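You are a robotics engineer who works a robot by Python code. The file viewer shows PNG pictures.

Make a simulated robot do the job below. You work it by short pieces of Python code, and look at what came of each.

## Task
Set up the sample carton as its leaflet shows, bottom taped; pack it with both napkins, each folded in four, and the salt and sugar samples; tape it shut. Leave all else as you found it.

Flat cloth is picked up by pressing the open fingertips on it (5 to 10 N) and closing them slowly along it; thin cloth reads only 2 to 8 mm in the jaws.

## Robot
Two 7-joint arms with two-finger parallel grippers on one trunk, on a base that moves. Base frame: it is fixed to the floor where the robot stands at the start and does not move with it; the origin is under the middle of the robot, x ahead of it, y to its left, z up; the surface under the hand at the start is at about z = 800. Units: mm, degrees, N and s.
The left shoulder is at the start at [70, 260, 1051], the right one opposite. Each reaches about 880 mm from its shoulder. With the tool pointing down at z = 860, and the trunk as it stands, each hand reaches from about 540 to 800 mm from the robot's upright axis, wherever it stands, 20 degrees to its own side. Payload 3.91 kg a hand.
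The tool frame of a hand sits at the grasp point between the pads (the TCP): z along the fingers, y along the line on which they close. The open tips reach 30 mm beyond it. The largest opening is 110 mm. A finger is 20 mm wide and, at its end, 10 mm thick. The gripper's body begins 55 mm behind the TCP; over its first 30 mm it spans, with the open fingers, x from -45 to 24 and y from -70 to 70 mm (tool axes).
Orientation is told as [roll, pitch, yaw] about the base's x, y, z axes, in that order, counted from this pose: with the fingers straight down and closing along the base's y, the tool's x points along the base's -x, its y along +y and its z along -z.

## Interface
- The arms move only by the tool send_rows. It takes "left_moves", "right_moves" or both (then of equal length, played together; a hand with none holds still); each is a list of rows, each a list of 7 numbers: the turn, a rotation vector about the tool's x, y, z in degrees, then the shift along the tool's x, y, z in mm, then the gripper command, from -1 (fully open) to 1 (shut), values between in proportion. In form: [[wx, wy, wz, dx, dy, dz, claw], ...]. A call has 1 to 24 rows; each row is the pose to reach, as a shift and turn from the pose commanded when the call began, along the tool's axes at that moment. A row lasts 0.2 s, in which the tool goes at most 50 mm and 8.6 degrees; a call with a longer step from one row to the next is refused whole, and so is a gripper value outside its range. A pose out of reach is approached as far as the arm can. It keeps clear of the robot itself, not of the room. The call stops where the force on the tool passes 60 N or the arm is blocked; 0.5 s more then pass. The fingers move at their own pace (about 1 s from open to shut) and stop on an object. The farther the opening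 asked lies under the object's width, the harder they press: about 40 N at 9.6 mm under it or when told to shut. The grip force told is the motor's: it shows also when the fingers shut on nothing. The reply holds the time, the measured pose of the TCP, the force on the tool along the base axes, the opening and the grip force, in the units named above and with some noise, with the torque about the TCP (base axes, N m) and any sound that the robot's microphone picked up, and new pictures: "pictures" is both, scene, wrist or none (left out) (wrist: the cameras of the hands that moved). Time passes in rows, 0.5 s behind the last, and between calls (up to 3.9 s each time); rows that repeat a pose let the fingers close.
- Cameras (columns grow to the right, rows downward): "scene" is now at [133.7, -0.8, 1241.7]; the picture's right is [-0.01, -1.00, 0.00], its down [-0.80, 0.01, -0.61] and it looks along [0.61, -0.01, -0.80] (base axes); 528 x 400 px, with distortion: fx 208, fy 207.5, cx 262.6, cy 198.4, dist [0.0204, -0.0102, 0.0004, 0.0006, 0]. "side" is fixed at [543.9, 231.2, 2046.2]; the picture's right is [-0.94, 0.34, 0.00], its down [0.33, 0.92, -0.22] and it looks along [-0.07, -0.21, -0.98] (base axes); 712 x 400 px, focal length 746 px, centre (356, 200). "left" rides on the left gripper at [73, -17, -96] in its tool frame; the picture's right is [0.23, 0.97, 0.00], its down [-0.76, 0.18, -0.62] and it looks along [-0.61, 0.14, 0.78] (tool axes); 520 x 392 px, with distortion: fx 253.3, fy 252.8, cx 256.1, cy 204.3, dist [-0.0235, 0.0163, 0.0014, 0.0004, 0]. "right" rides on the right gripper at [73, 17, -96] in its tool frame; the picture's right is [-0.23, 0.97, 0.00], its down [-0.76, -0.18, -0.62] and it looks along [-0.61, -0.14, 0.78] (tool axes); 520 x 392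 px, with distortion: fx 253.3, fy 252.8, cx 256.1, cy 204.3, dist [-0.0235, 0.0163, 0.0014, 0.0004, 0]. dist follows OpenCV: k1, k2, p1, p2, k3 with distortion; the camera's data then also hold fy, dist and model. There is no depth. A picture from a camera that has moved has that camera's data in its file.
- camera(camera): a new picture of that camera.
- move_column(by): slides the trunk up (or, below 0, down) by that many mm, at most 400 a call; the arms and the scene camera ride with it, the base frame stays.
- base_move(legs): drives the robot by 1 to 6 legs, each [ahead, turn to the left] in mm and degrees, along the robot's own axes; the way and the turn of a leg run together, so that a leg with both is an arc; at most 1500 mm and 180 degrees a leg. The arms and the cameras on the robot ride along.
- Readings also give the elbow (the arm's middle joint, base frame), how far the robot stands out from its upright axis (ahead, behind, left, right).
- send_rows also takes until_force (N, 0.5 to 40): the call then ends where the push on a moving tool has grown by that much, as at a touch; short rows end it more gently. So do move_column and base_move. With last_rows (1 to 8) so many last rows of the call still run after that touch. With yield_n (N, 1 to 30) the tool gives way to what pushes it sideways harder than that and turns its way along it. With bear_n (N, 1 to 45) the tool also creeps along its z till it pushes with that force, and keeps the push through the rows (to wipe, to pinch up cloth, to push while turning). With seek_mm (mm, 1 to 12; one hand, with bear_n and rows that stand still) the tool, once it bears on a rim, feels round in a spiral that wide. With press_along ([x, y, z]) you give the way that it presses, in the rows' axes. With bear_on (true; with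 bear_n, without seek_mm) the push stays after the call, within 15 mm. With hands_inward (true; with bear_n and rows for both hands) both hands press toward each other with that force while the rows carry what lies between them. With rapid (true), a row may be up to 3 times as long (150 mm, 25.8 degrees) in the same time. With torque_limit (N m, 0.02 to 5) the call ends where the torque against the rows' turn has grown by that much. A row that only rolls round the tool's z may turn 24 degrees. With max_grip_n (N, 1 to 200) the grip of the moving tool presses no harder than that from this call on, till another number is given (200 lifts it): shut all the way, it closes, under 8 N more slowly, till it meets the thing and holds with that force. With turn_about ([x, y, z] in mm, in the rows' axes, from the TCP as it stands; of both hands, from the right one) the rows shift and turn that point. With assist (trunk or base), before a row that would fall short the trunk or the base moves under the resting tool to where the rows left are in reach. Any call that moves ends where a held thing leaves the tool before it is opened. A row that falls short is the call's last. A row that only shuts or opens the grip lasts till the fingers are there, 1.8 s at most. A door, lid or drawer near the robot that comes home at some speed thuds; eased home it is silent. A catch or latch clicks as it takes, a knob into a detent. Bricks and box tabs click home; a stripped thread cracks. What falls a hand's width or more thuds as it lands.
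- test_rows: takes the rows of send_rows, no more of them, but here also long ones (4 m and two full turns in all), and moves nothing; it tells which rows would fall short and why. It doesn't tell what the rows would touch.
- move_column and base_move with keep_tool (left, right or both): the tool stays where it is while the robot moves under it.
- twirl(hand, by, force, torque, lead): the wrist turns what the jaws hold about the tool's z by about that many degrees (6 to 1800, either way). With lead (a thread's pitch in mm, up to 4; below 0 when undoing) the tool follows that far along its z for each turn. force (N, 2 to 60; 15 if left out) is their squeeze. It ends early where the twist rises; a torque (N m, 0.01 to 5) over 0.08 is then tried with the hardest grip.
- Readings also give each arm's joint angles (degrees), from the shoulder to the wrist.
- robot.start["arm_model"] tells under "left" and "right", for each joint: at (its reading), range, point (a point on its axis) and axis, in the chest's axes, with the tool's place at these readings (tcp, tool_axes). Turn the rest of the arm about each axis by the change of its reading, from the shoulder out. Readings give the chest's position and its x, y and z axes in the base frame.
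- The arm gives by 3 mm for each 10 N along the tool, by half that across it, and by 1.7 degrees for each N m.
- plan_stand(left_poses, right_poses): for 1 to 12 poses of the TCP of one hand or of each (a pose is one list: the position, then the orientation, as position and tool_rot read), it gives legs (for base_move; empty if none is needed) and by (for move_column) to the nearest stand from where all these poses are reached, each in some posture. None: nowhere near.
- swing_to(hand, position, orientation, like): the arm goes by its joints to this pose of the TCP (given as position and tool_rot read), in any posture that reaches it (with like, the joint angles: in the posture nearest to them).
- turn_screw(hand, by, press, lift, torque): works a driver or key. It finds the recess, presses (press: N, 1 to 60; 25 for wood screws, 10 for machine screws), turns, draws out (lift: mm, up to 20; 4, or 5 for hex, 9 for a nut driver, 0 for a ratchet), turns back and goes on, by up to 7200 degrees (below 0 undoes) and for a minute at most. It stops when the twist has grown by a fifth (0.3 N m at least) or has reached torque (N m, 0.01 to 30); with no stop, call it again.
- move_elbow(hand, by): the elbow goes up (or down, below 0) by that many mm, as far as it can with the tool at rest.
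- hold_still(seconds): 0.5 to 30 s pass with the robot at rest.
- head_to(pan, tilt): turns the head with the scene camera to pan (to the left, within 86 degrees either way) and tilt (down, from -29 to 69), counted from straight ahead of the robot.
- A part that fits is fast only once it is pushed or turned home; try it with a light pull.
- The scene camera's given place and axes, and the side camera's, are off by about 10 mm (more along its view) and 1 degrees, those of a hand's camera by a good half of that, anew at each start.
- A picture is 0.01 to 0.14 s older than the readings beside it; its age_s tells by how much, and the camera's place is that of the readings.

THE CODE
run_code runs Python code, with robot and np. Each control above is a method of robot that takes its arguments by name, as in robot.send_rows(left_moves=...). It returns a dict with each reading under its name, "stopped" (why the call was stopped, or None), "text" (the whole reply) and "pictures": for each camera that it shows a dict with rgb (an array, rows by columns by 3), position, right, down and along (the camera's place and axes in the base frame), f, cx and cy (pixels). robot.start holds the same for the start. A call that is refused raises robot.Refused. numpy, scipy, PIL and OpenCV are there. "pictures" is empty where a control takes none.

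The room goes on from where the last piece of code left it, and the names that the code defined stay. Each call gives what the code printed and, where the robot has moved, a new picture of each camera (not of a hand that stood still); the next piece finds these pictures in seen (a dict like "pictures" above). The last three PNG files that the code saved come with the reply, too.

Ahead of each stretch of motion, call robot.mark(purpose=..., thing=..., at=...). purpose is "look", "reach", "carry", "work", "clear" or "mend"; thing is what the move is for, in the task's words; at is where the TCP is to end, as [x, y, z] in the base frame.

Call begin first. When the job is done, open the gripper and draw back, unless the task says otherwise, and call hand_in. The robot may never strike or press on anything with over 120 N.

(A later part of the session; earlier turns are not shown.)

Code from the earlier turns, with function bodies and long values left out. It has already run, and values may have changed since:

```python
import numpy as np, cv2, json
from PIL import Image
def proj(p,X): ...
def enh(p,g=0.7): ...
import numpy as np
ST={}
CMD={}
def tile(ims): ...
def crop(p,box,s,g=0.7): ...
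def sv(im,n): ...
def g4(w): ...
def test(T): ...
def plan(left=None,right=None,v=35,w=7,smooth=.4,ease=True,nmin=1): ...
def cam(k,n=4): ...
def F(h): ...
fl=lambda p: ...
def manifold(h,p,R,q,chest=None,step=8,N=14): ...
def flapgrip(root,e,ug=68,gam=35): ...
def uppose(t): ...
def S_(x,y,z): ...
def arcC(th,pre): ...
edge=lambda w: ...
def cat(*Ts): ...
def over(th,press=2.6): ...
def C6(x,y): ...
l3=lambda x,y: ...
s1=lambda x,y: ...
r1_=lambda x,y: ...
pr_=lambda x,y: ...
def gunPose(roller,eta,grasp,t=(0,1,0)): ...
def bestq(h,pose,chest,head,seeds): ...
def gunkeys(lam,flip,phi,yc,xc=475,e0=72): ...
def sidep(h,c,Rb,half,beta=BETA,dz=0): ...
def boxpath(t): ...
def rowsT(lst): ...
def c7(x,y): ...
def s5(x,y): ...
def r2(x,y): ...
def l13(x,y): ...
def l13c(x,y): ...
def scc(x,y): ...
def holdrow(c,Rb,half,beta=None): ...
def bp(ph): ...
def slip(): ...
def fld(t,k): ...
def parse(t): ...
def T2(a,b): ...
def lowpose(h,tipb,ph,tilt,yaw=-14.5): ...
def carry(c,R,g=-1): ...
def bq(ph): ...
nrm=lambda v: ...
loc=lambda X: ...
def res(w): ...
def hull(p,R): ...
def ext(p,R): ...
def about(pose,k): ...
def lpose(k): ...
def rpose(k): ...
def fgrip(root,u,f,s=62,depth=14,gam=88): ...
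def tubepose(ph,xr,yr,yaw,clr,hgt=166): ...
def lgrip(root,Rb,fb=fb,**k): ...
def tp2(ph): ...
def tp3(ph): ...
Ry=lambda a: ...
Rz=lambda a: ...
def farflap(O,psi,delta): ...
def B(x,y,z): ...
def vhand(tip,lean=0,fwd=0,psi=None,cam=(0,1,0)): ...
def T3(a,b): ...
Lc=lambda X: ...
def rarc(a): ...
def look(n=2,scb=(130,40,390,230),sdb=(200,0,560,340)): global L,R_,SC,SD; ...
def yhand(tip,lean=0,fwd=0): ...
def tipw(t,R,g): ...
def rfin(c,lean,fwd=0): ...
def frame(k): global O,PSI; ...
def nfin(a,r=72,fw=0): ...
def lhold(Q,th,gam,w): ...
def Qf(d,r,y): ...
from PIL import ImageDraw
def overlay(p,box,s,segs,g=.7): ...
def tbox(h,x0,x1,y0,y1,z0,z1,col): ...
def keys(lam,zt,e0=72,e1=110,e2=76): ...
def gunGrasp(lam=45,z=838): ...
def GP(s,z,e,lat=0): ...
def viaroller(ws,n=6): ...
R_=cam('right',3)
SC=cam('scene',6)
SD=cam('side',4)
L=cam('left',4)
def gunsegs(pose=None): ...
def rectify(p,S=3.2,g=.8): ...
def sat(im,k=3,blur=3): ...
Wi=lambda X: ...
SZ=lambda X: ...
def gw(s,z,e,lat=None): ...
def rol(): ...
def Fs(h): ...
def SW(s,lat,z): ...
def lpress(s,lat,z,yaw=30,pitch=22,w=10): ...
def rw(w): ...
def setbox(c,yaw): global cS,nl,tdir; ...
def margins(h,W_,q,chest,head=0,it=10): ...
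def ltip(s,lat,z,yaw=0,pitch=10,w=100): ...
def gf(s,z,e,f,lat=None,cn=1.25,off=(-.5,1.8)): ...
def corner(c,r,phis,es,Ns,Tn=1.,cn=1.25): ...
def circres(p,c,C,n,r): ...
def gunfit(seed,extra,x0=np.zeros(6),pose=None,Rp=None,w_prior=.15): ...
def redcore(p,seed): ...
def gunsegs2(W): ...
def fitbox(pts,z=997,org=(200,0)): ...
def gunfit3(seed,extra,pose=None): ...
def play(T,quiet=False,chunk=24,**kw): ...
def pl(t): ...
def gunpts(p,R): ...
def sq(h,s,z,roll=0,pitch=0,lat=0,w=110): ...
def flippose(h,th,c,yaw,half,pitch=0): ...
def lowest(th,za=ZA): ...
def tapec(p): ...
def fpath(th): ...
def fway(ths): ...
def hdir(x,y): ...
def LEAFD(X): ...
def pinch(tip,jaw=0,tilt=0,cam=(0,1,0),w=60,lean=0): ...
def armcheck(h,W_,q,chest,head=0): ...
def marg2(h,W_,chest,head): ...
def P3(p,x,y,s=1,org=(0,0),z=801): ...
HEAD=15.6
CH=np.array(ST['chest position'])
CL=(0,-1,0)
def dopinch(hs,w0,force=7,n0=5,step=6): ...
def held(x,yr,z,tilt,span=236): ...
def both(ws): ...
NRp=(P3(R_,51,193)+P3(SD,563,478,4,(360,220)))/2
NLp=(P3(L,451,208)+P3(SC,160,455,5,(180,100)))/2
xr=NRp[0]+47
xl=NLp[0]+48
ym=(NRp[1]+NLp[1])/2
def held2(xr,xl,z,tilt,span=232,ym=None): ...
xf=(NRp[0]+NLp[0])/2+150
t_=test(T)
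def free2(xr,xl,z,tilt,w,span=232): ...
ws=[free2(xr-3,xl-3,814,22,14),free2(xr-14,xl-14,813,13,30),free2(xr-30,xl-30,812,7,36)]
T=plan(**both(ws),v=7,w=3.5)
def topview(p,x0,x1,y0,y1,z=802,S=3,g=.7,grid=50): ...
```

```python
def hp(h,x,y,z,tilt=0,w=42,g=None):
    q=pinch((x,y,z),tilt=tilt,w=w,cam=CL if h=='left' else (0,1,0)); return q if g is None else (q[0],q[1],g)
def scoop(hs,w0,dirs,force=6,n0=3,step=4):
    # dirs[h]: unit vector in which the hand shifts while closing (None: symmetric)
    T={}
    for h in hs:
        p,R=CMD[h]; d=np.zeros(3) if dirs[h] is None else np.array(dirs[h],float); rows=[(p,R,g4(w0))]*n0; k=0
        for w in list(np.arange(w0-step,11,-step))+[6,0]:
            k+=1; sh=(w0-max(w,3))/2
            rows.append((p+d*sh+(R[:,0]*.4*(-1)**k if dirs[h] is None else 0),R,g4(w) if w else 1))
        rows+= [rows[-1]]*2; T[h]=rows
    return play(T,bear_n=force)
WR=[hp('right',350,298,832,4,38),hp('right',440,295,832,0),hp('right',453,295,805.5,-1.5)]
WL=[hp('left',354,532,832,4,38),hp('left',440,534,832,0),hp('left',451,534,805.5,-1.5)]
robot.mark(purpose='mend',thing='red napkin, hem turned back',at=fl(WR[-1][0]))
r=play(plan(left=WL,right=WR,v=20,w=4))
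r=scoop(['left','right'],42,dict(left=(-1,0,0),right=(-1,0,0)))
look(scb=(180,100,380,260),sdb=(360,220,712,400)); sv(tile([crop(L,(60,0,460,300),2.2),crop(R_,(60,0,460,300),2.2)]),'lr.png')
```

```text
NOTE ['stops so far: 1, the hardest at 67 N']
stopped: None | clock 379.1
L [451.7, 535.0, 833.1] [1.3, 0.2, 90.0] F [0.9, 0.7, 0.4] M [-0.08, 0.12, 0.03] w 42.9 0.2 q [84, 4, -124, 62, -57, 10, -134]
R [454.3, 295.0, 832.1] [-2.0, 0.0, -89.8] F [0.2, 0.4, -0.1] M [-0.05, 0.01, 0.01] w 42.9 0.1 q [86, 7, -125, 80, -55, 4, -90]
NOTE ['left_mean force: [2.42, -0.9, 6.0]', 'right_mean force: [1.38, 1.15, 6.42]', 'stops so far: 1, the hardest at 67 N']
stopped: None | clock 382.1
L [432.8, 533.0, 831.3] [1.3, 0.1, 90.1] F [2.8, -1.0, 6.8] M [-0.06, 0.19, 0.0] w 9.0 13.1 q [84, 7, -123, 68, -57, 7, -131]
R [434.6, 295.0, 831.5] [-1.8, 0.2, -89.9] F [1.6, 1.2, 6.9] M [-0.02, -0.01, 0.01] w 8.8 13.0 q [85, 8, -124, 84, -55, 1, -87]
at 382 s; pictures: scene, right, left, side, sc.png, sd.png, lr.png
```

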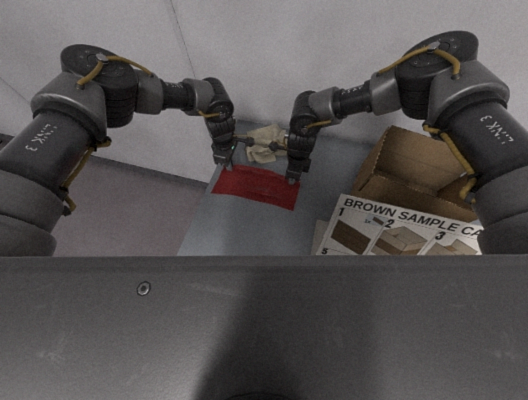

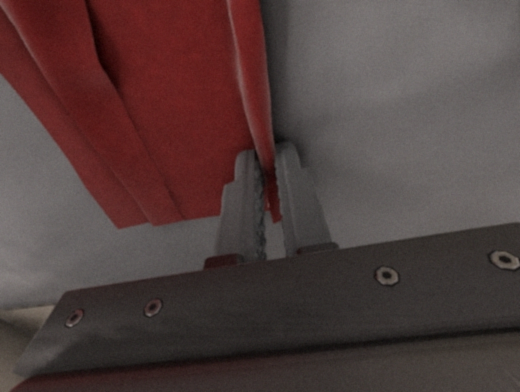

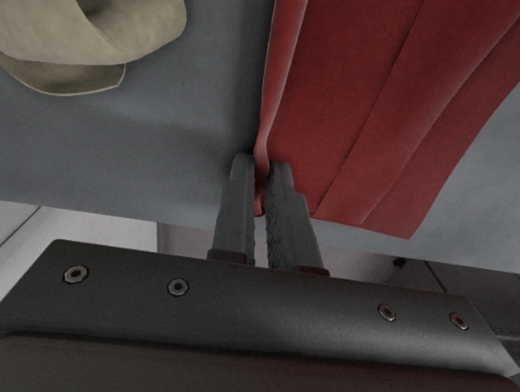

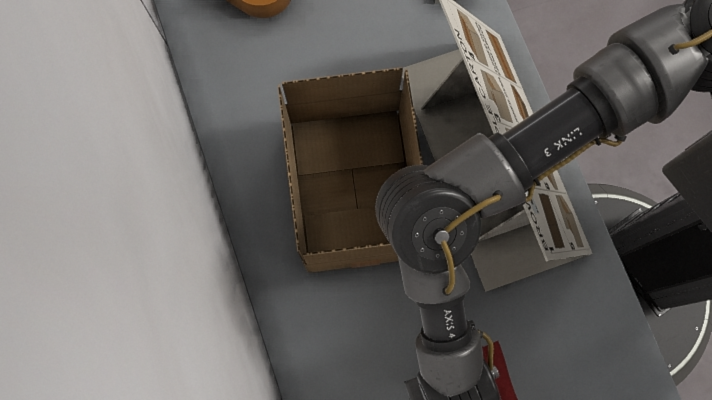

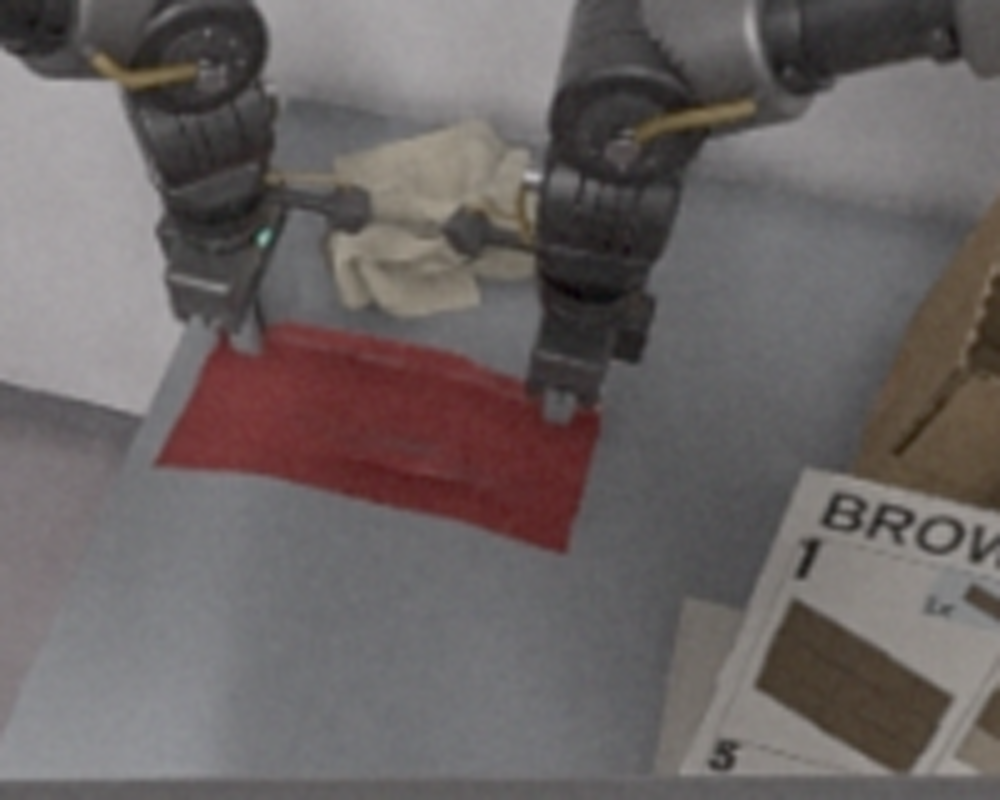

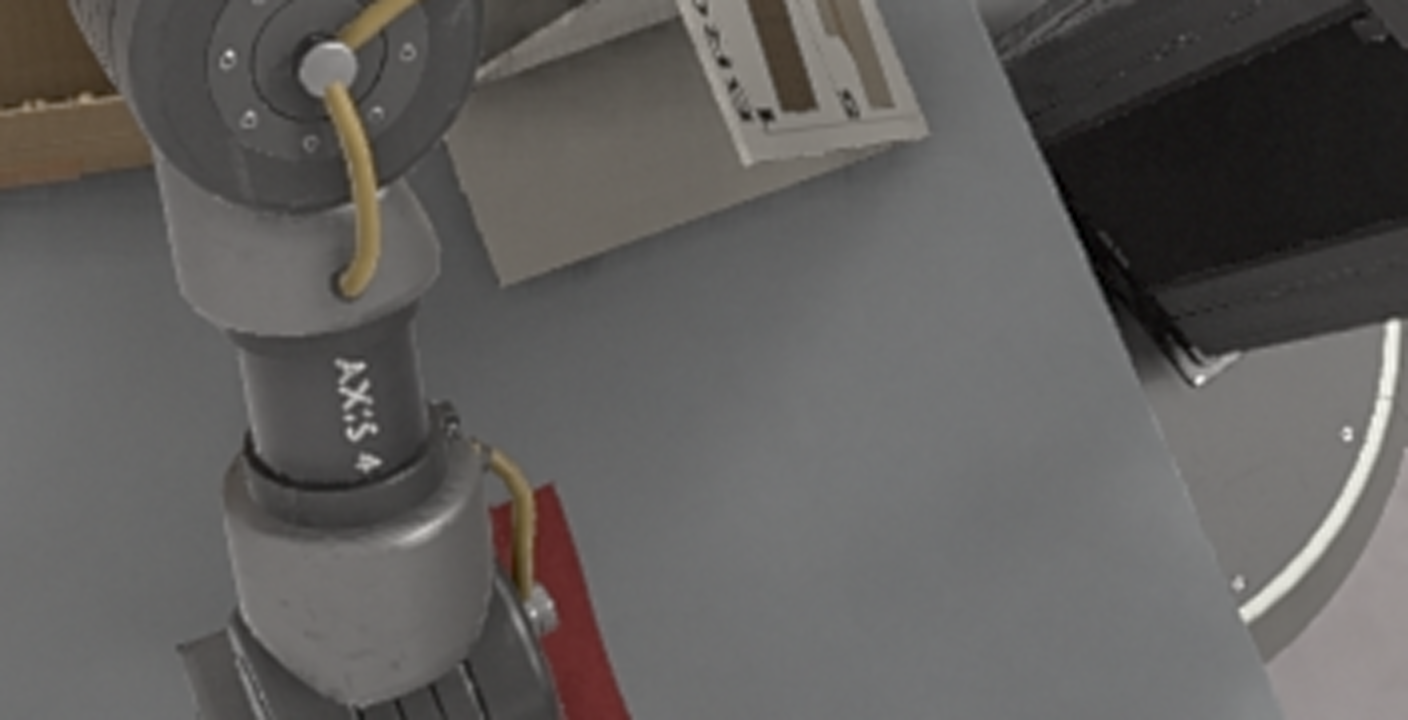

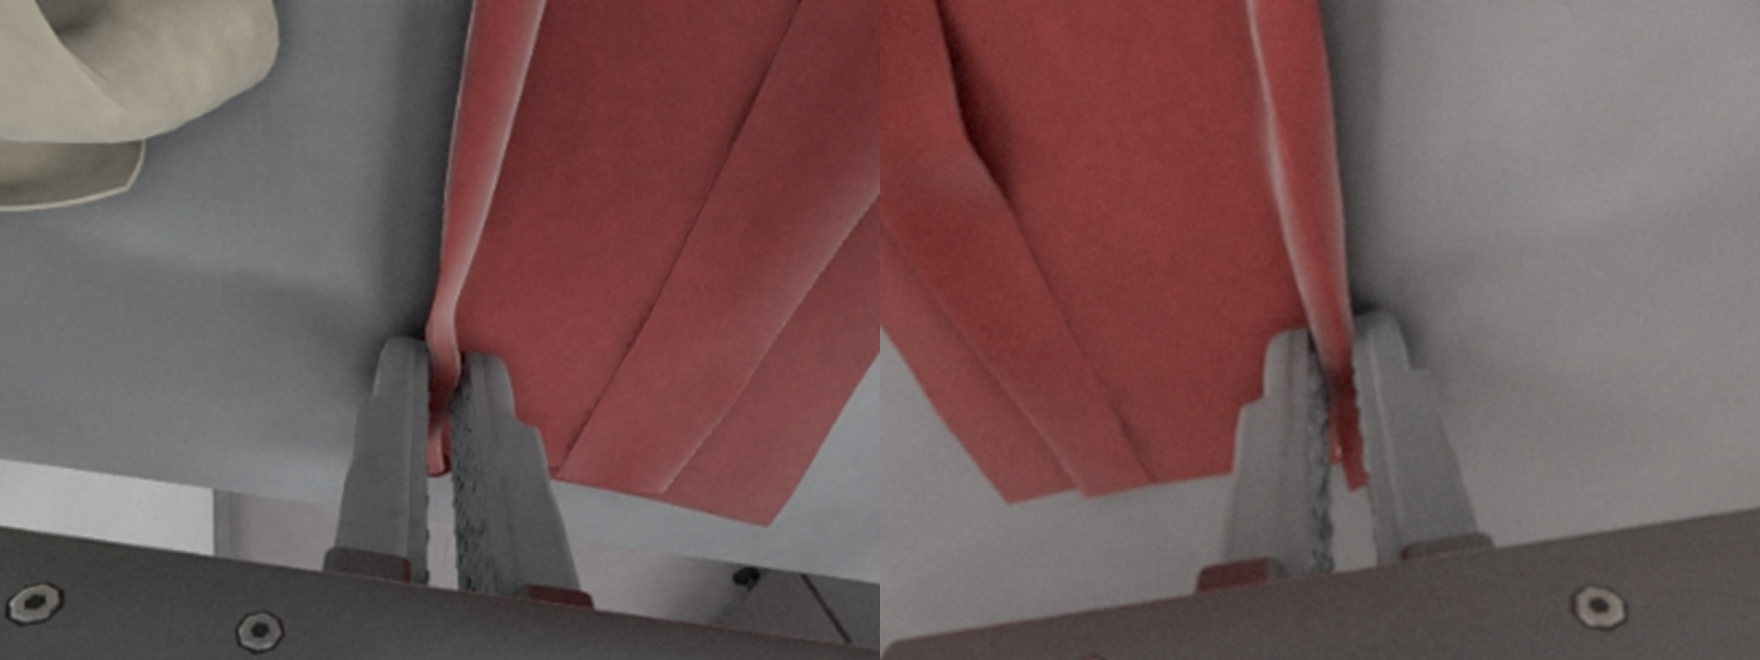

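```python
def hh(x,yr,z,tilt=0,span=238): return dict(right=hp('right',x,yr,z,tilt,g=1),left=hp('left',x,yr+span,z,tilt,g=1))
T0={h:[(CMD[h][0]+[0,0,1.5],CMD[h][1],1)]*2 for h in('left','right')}
r=play(T0)
ws=[hh(428,295,835),hh(395,290,895),hh(352,280,932)]
r=play(plan(**both(ws),v=18,w=4))
look(scb=(180,100,380,260),sdb=(360,220,712,400)); sv(tile([crop(L,(60,0,460,300),2.2),crop(R_,(60,0,460,300),2.2)]),'lr.png')
```

```text
NOTE ['stops so far: 1, the hardest at 67 N']
stopped: None | clock 382.6
L [432.8, 533.5, 831.5] [1.4, 0.2, 90.1] F [1.8, -1.4, 3.2] M [-0.1, 0.15, 0.01] w 9.0 12.9 q [84, 7, -123, 68, -58, 7, -131]
R [434.5, 295.0, 831.6] [-1.9, 0.1, -89.9] F [0.6, 1.0, 2.2] M [0.01, 0.01, 0.01] w 8.6 12.5 q [85, 8, -124, 84, -55, 1, -87]
NOTE ['stops so far: 1, the hardest at 67 N']
stopped: None | clock 385.3
L [352.2, 518.8, 960.1] [0.2, -0.2, 90.1] F [1.3, 0.2, 0.0] M [-0.08, 0.17, 0.01] w 7.8 9.9 q [98, 17, -114, 105, -68, 2, -109]
R [352.1, 280.3, 959.8] [0.1, -0.2, -89.9] F [-0.1, 0.5, 0.3] M [-0.01, -0.01, 0.0] w 8.6 11.4 q [99, 11, -115, 116, -66, -2, -62]
at 386 s; pictures: scene, right, left, side, sc.png, sd.png, lr.png
```

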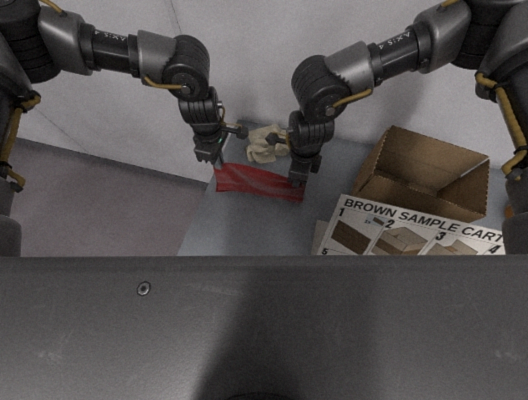

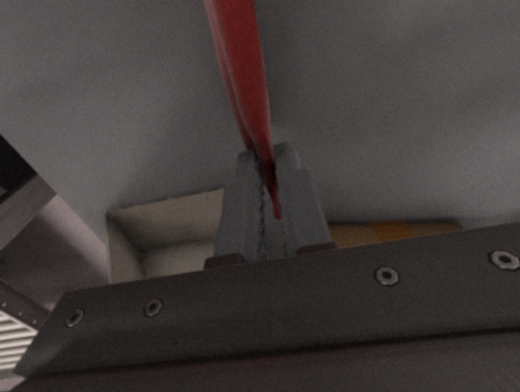

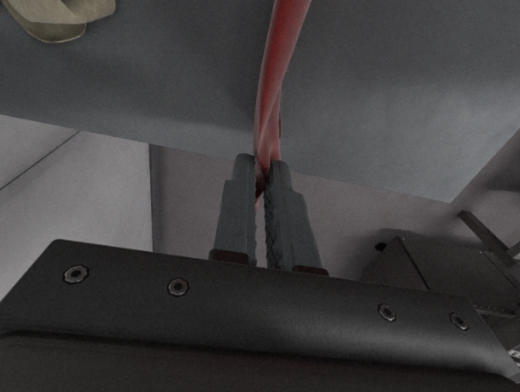

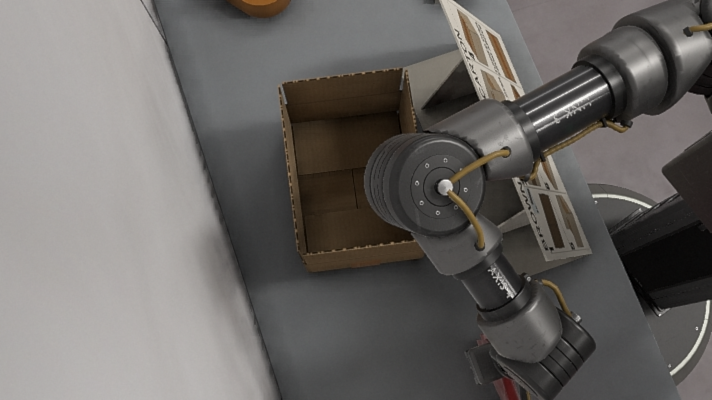

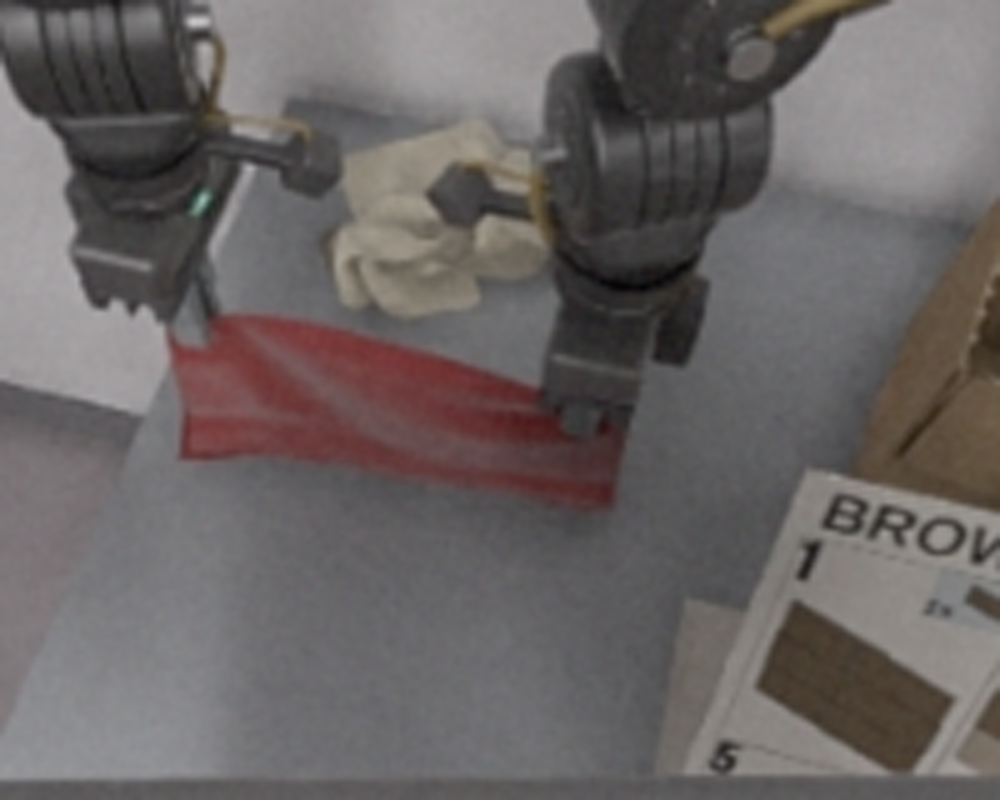

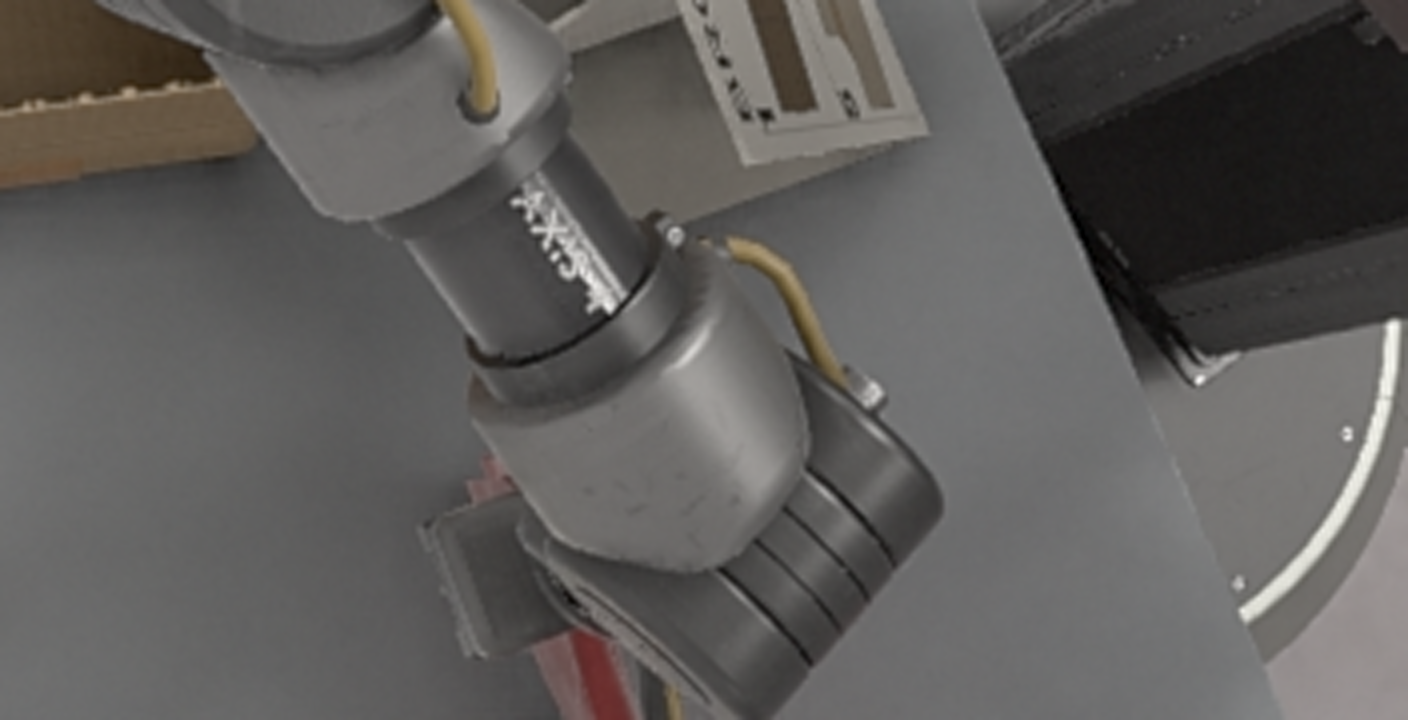

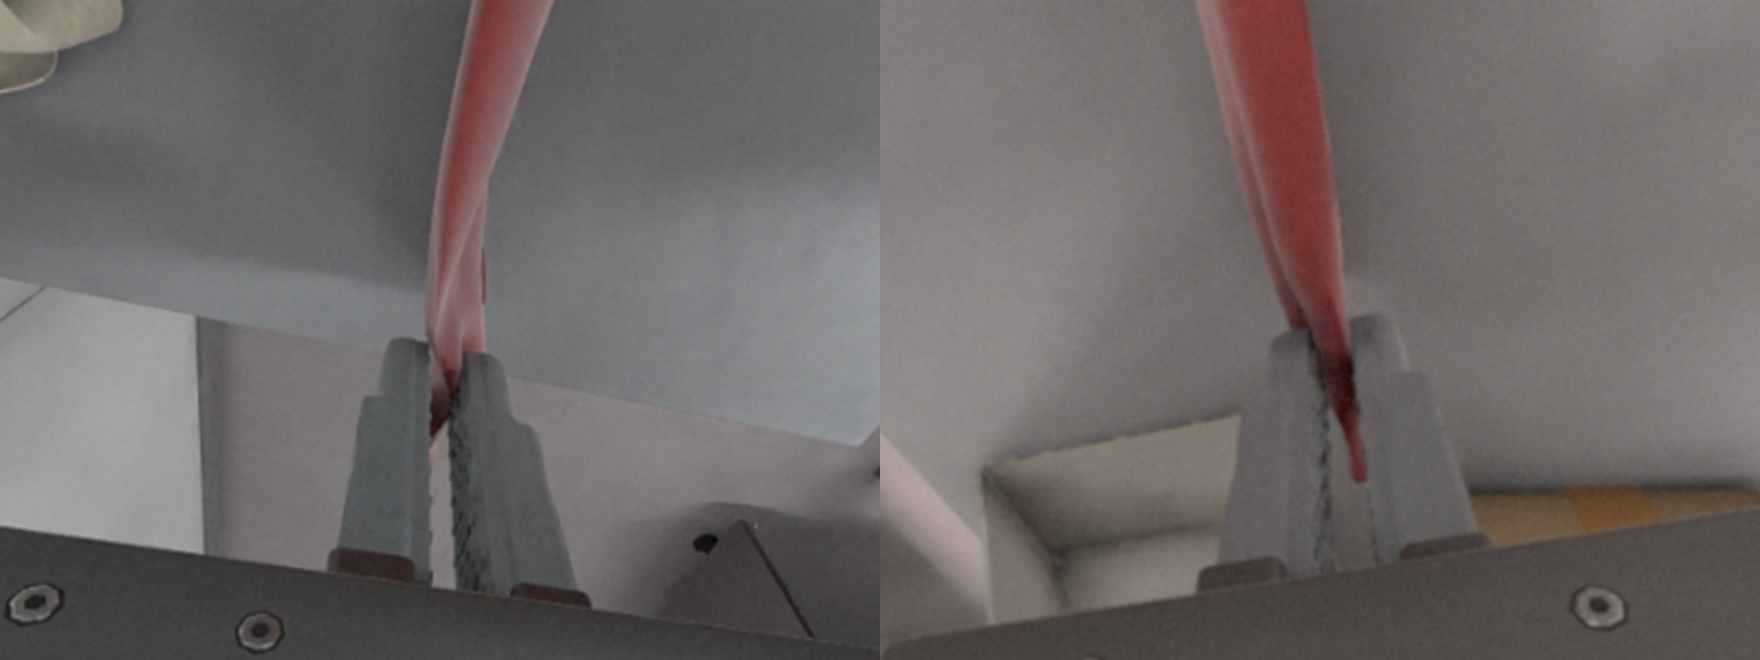

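```python
def planeview(p,o,eu,ev,U,V,S=4,g=.7,grid=50,gain=1):
    us=np.arange(U[0],U[1],1/S); vs=np.arange(V[0],V[1],1/S); uu,vv=np.meshgrid(us,vs); Pw=np.array(o,float)+uu[...,None]*np.array(eu,float)+vv[...,None]*np.array(ev,float)
    uv=proj(p,Pw.reshape(-1,3)).reshape(*uu.shape,2).astype(np.float32)
    im=Image.fromarray(np.clip(cv2.remap(enh(p,g).astype(np.float32),uv[...,0],uv[...,1],cv2.INTER_CUBIC)*gain,0,255).astype(np.uint8)); d=ImageDraw.Draw(im)
    for u in range(int(np.ceil(U[0]/grid))*grid,int(U[1])+1,grid):
        for v in range(int(np.ceil(V[0]/grid))*grid,int(V[1])+1,grid):
            a,b=(u-U[0])*S,(v-V[0])*S; d.line([a-4,b,a+4,b],fill='cyan'); d.line([a,b-4,a,b+4],fill='cyan'); d.text((a+3,b+2),f'{u},{v}',fill='yellow')
    return np.array(im)
SCm=cam('scene',16)
sv(planeview(SCm,[350,0,0],[0,-1,0],[0,0,-1],(-580,-220),(-980,-770),4,gain=1.3),'a.png')
```

```text
at 386 s; pictures: a.png
```

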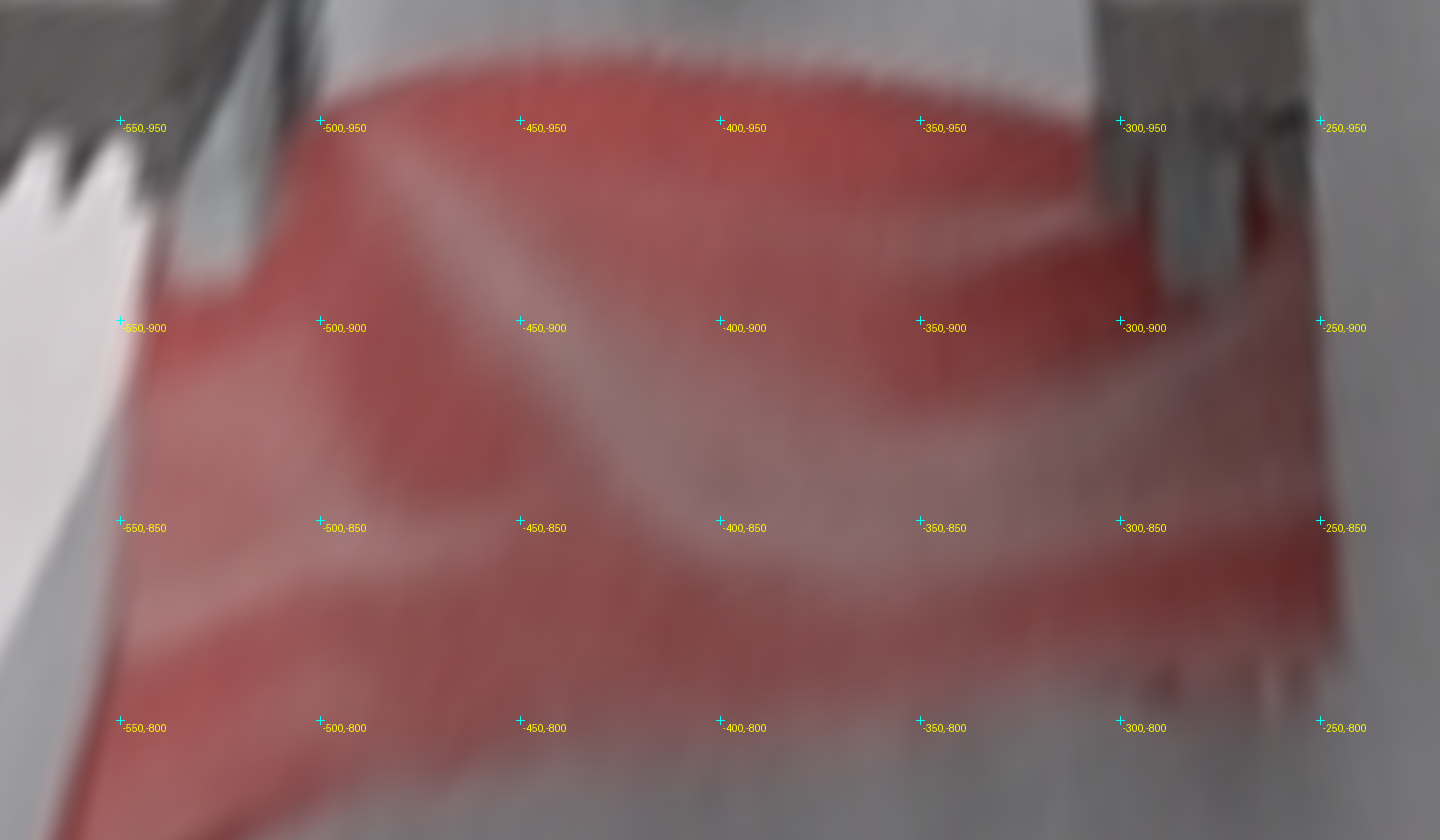

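```python
print(CL, ym)
look(scb=(100,40,420,260))
sv(tile([crop(L,(0,0,520,392),2),crop(R_,(0,0,520,392),2)]),'lr.png')
```

```text
(0, -1, 0) 414.7
at 386 s; pictures: sc.png, sd.png
```

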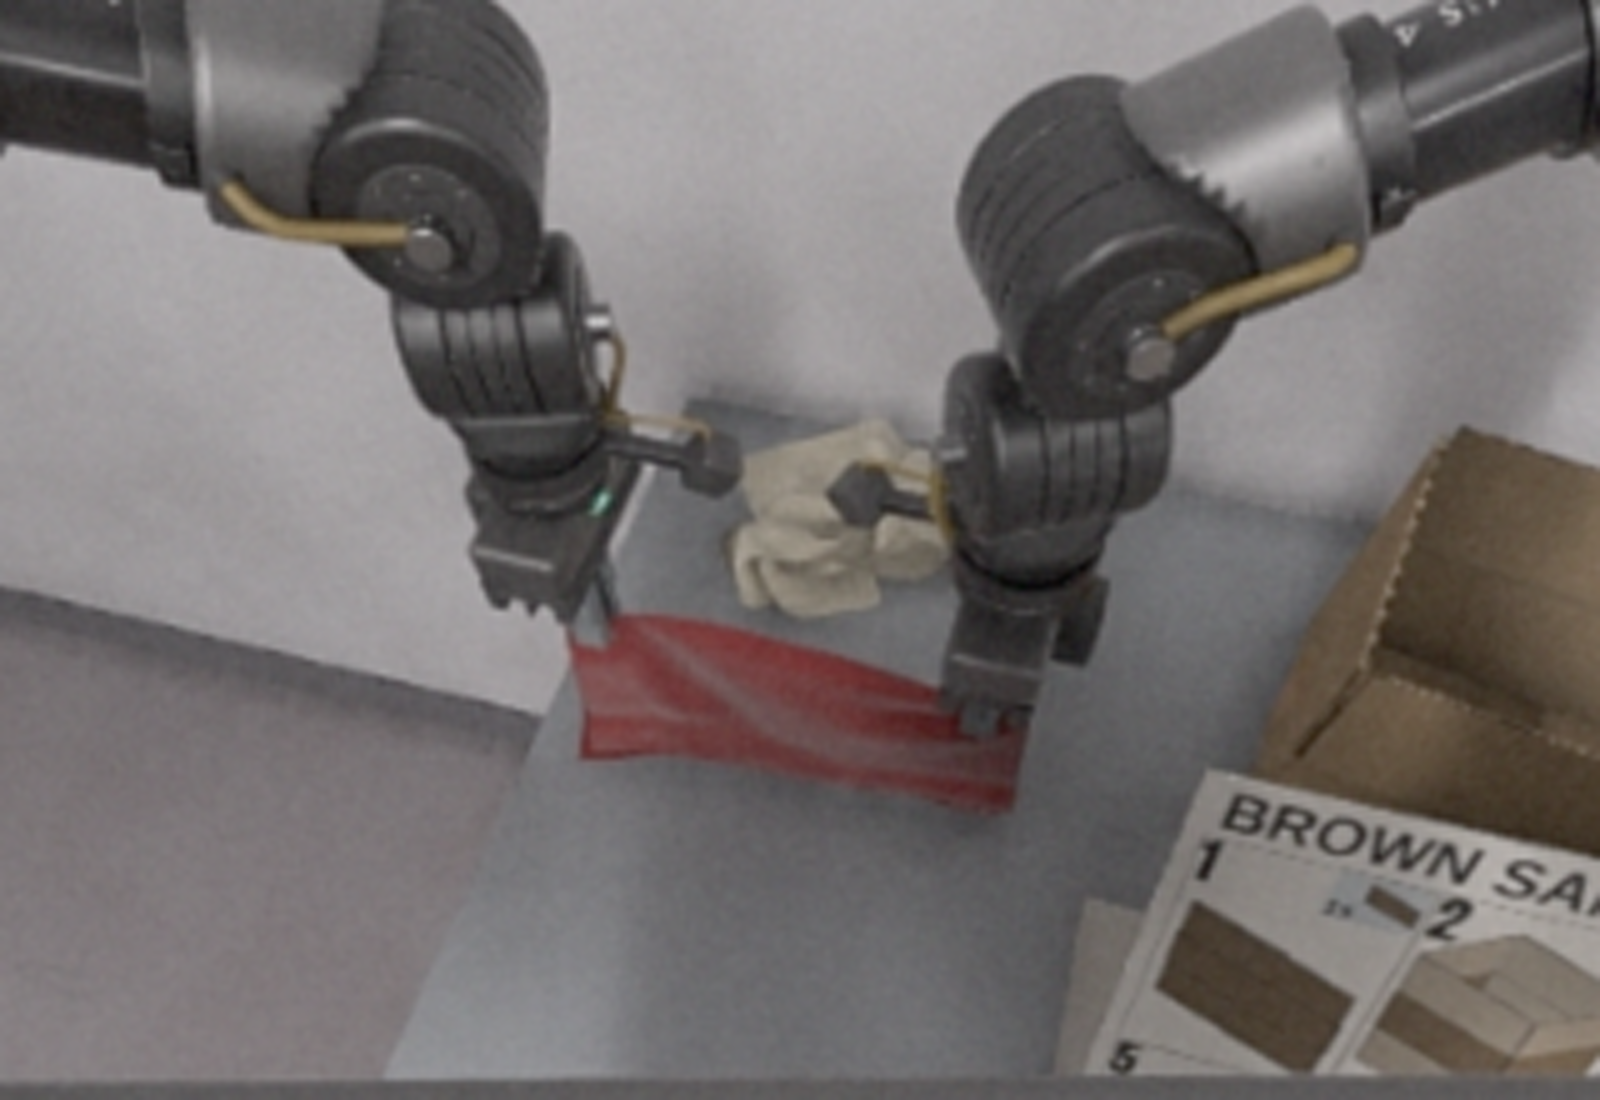

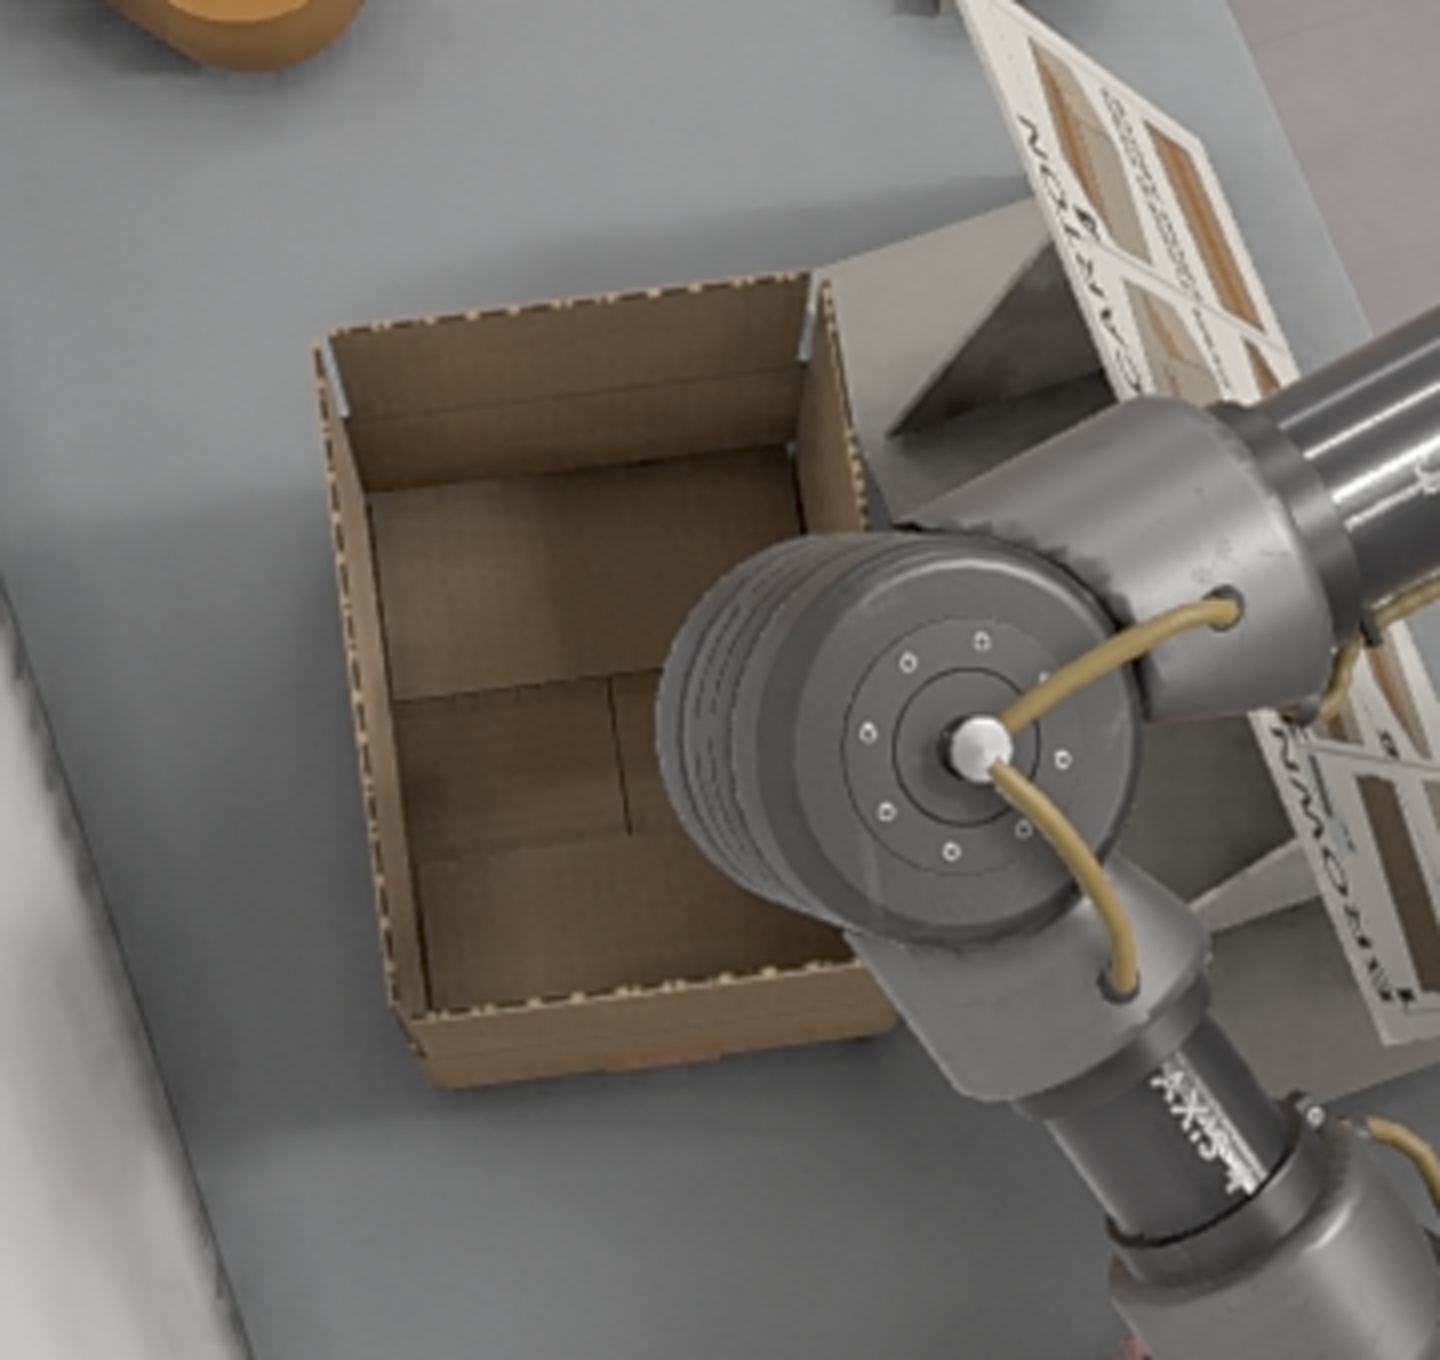

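View /tmp/lr.png

```text
The path /tmp/lr.png does not exist. Please provide a valid path.
```

```python
import os; print(os.getcwd())
sv(crop(L,(0,0,520,392),3),'l.png'); sv(crop(R_,(0,0,520,392),3),'r.png')
sv(planeview(SC,(352,0,0),(0,-1,0),(0,0,-1),(-580,-220),(-1000,-760),4),'pv.png')
```

```text
/workdir/runs/start0
at 386 s; pictures: l.png, r.png, pv.png
```

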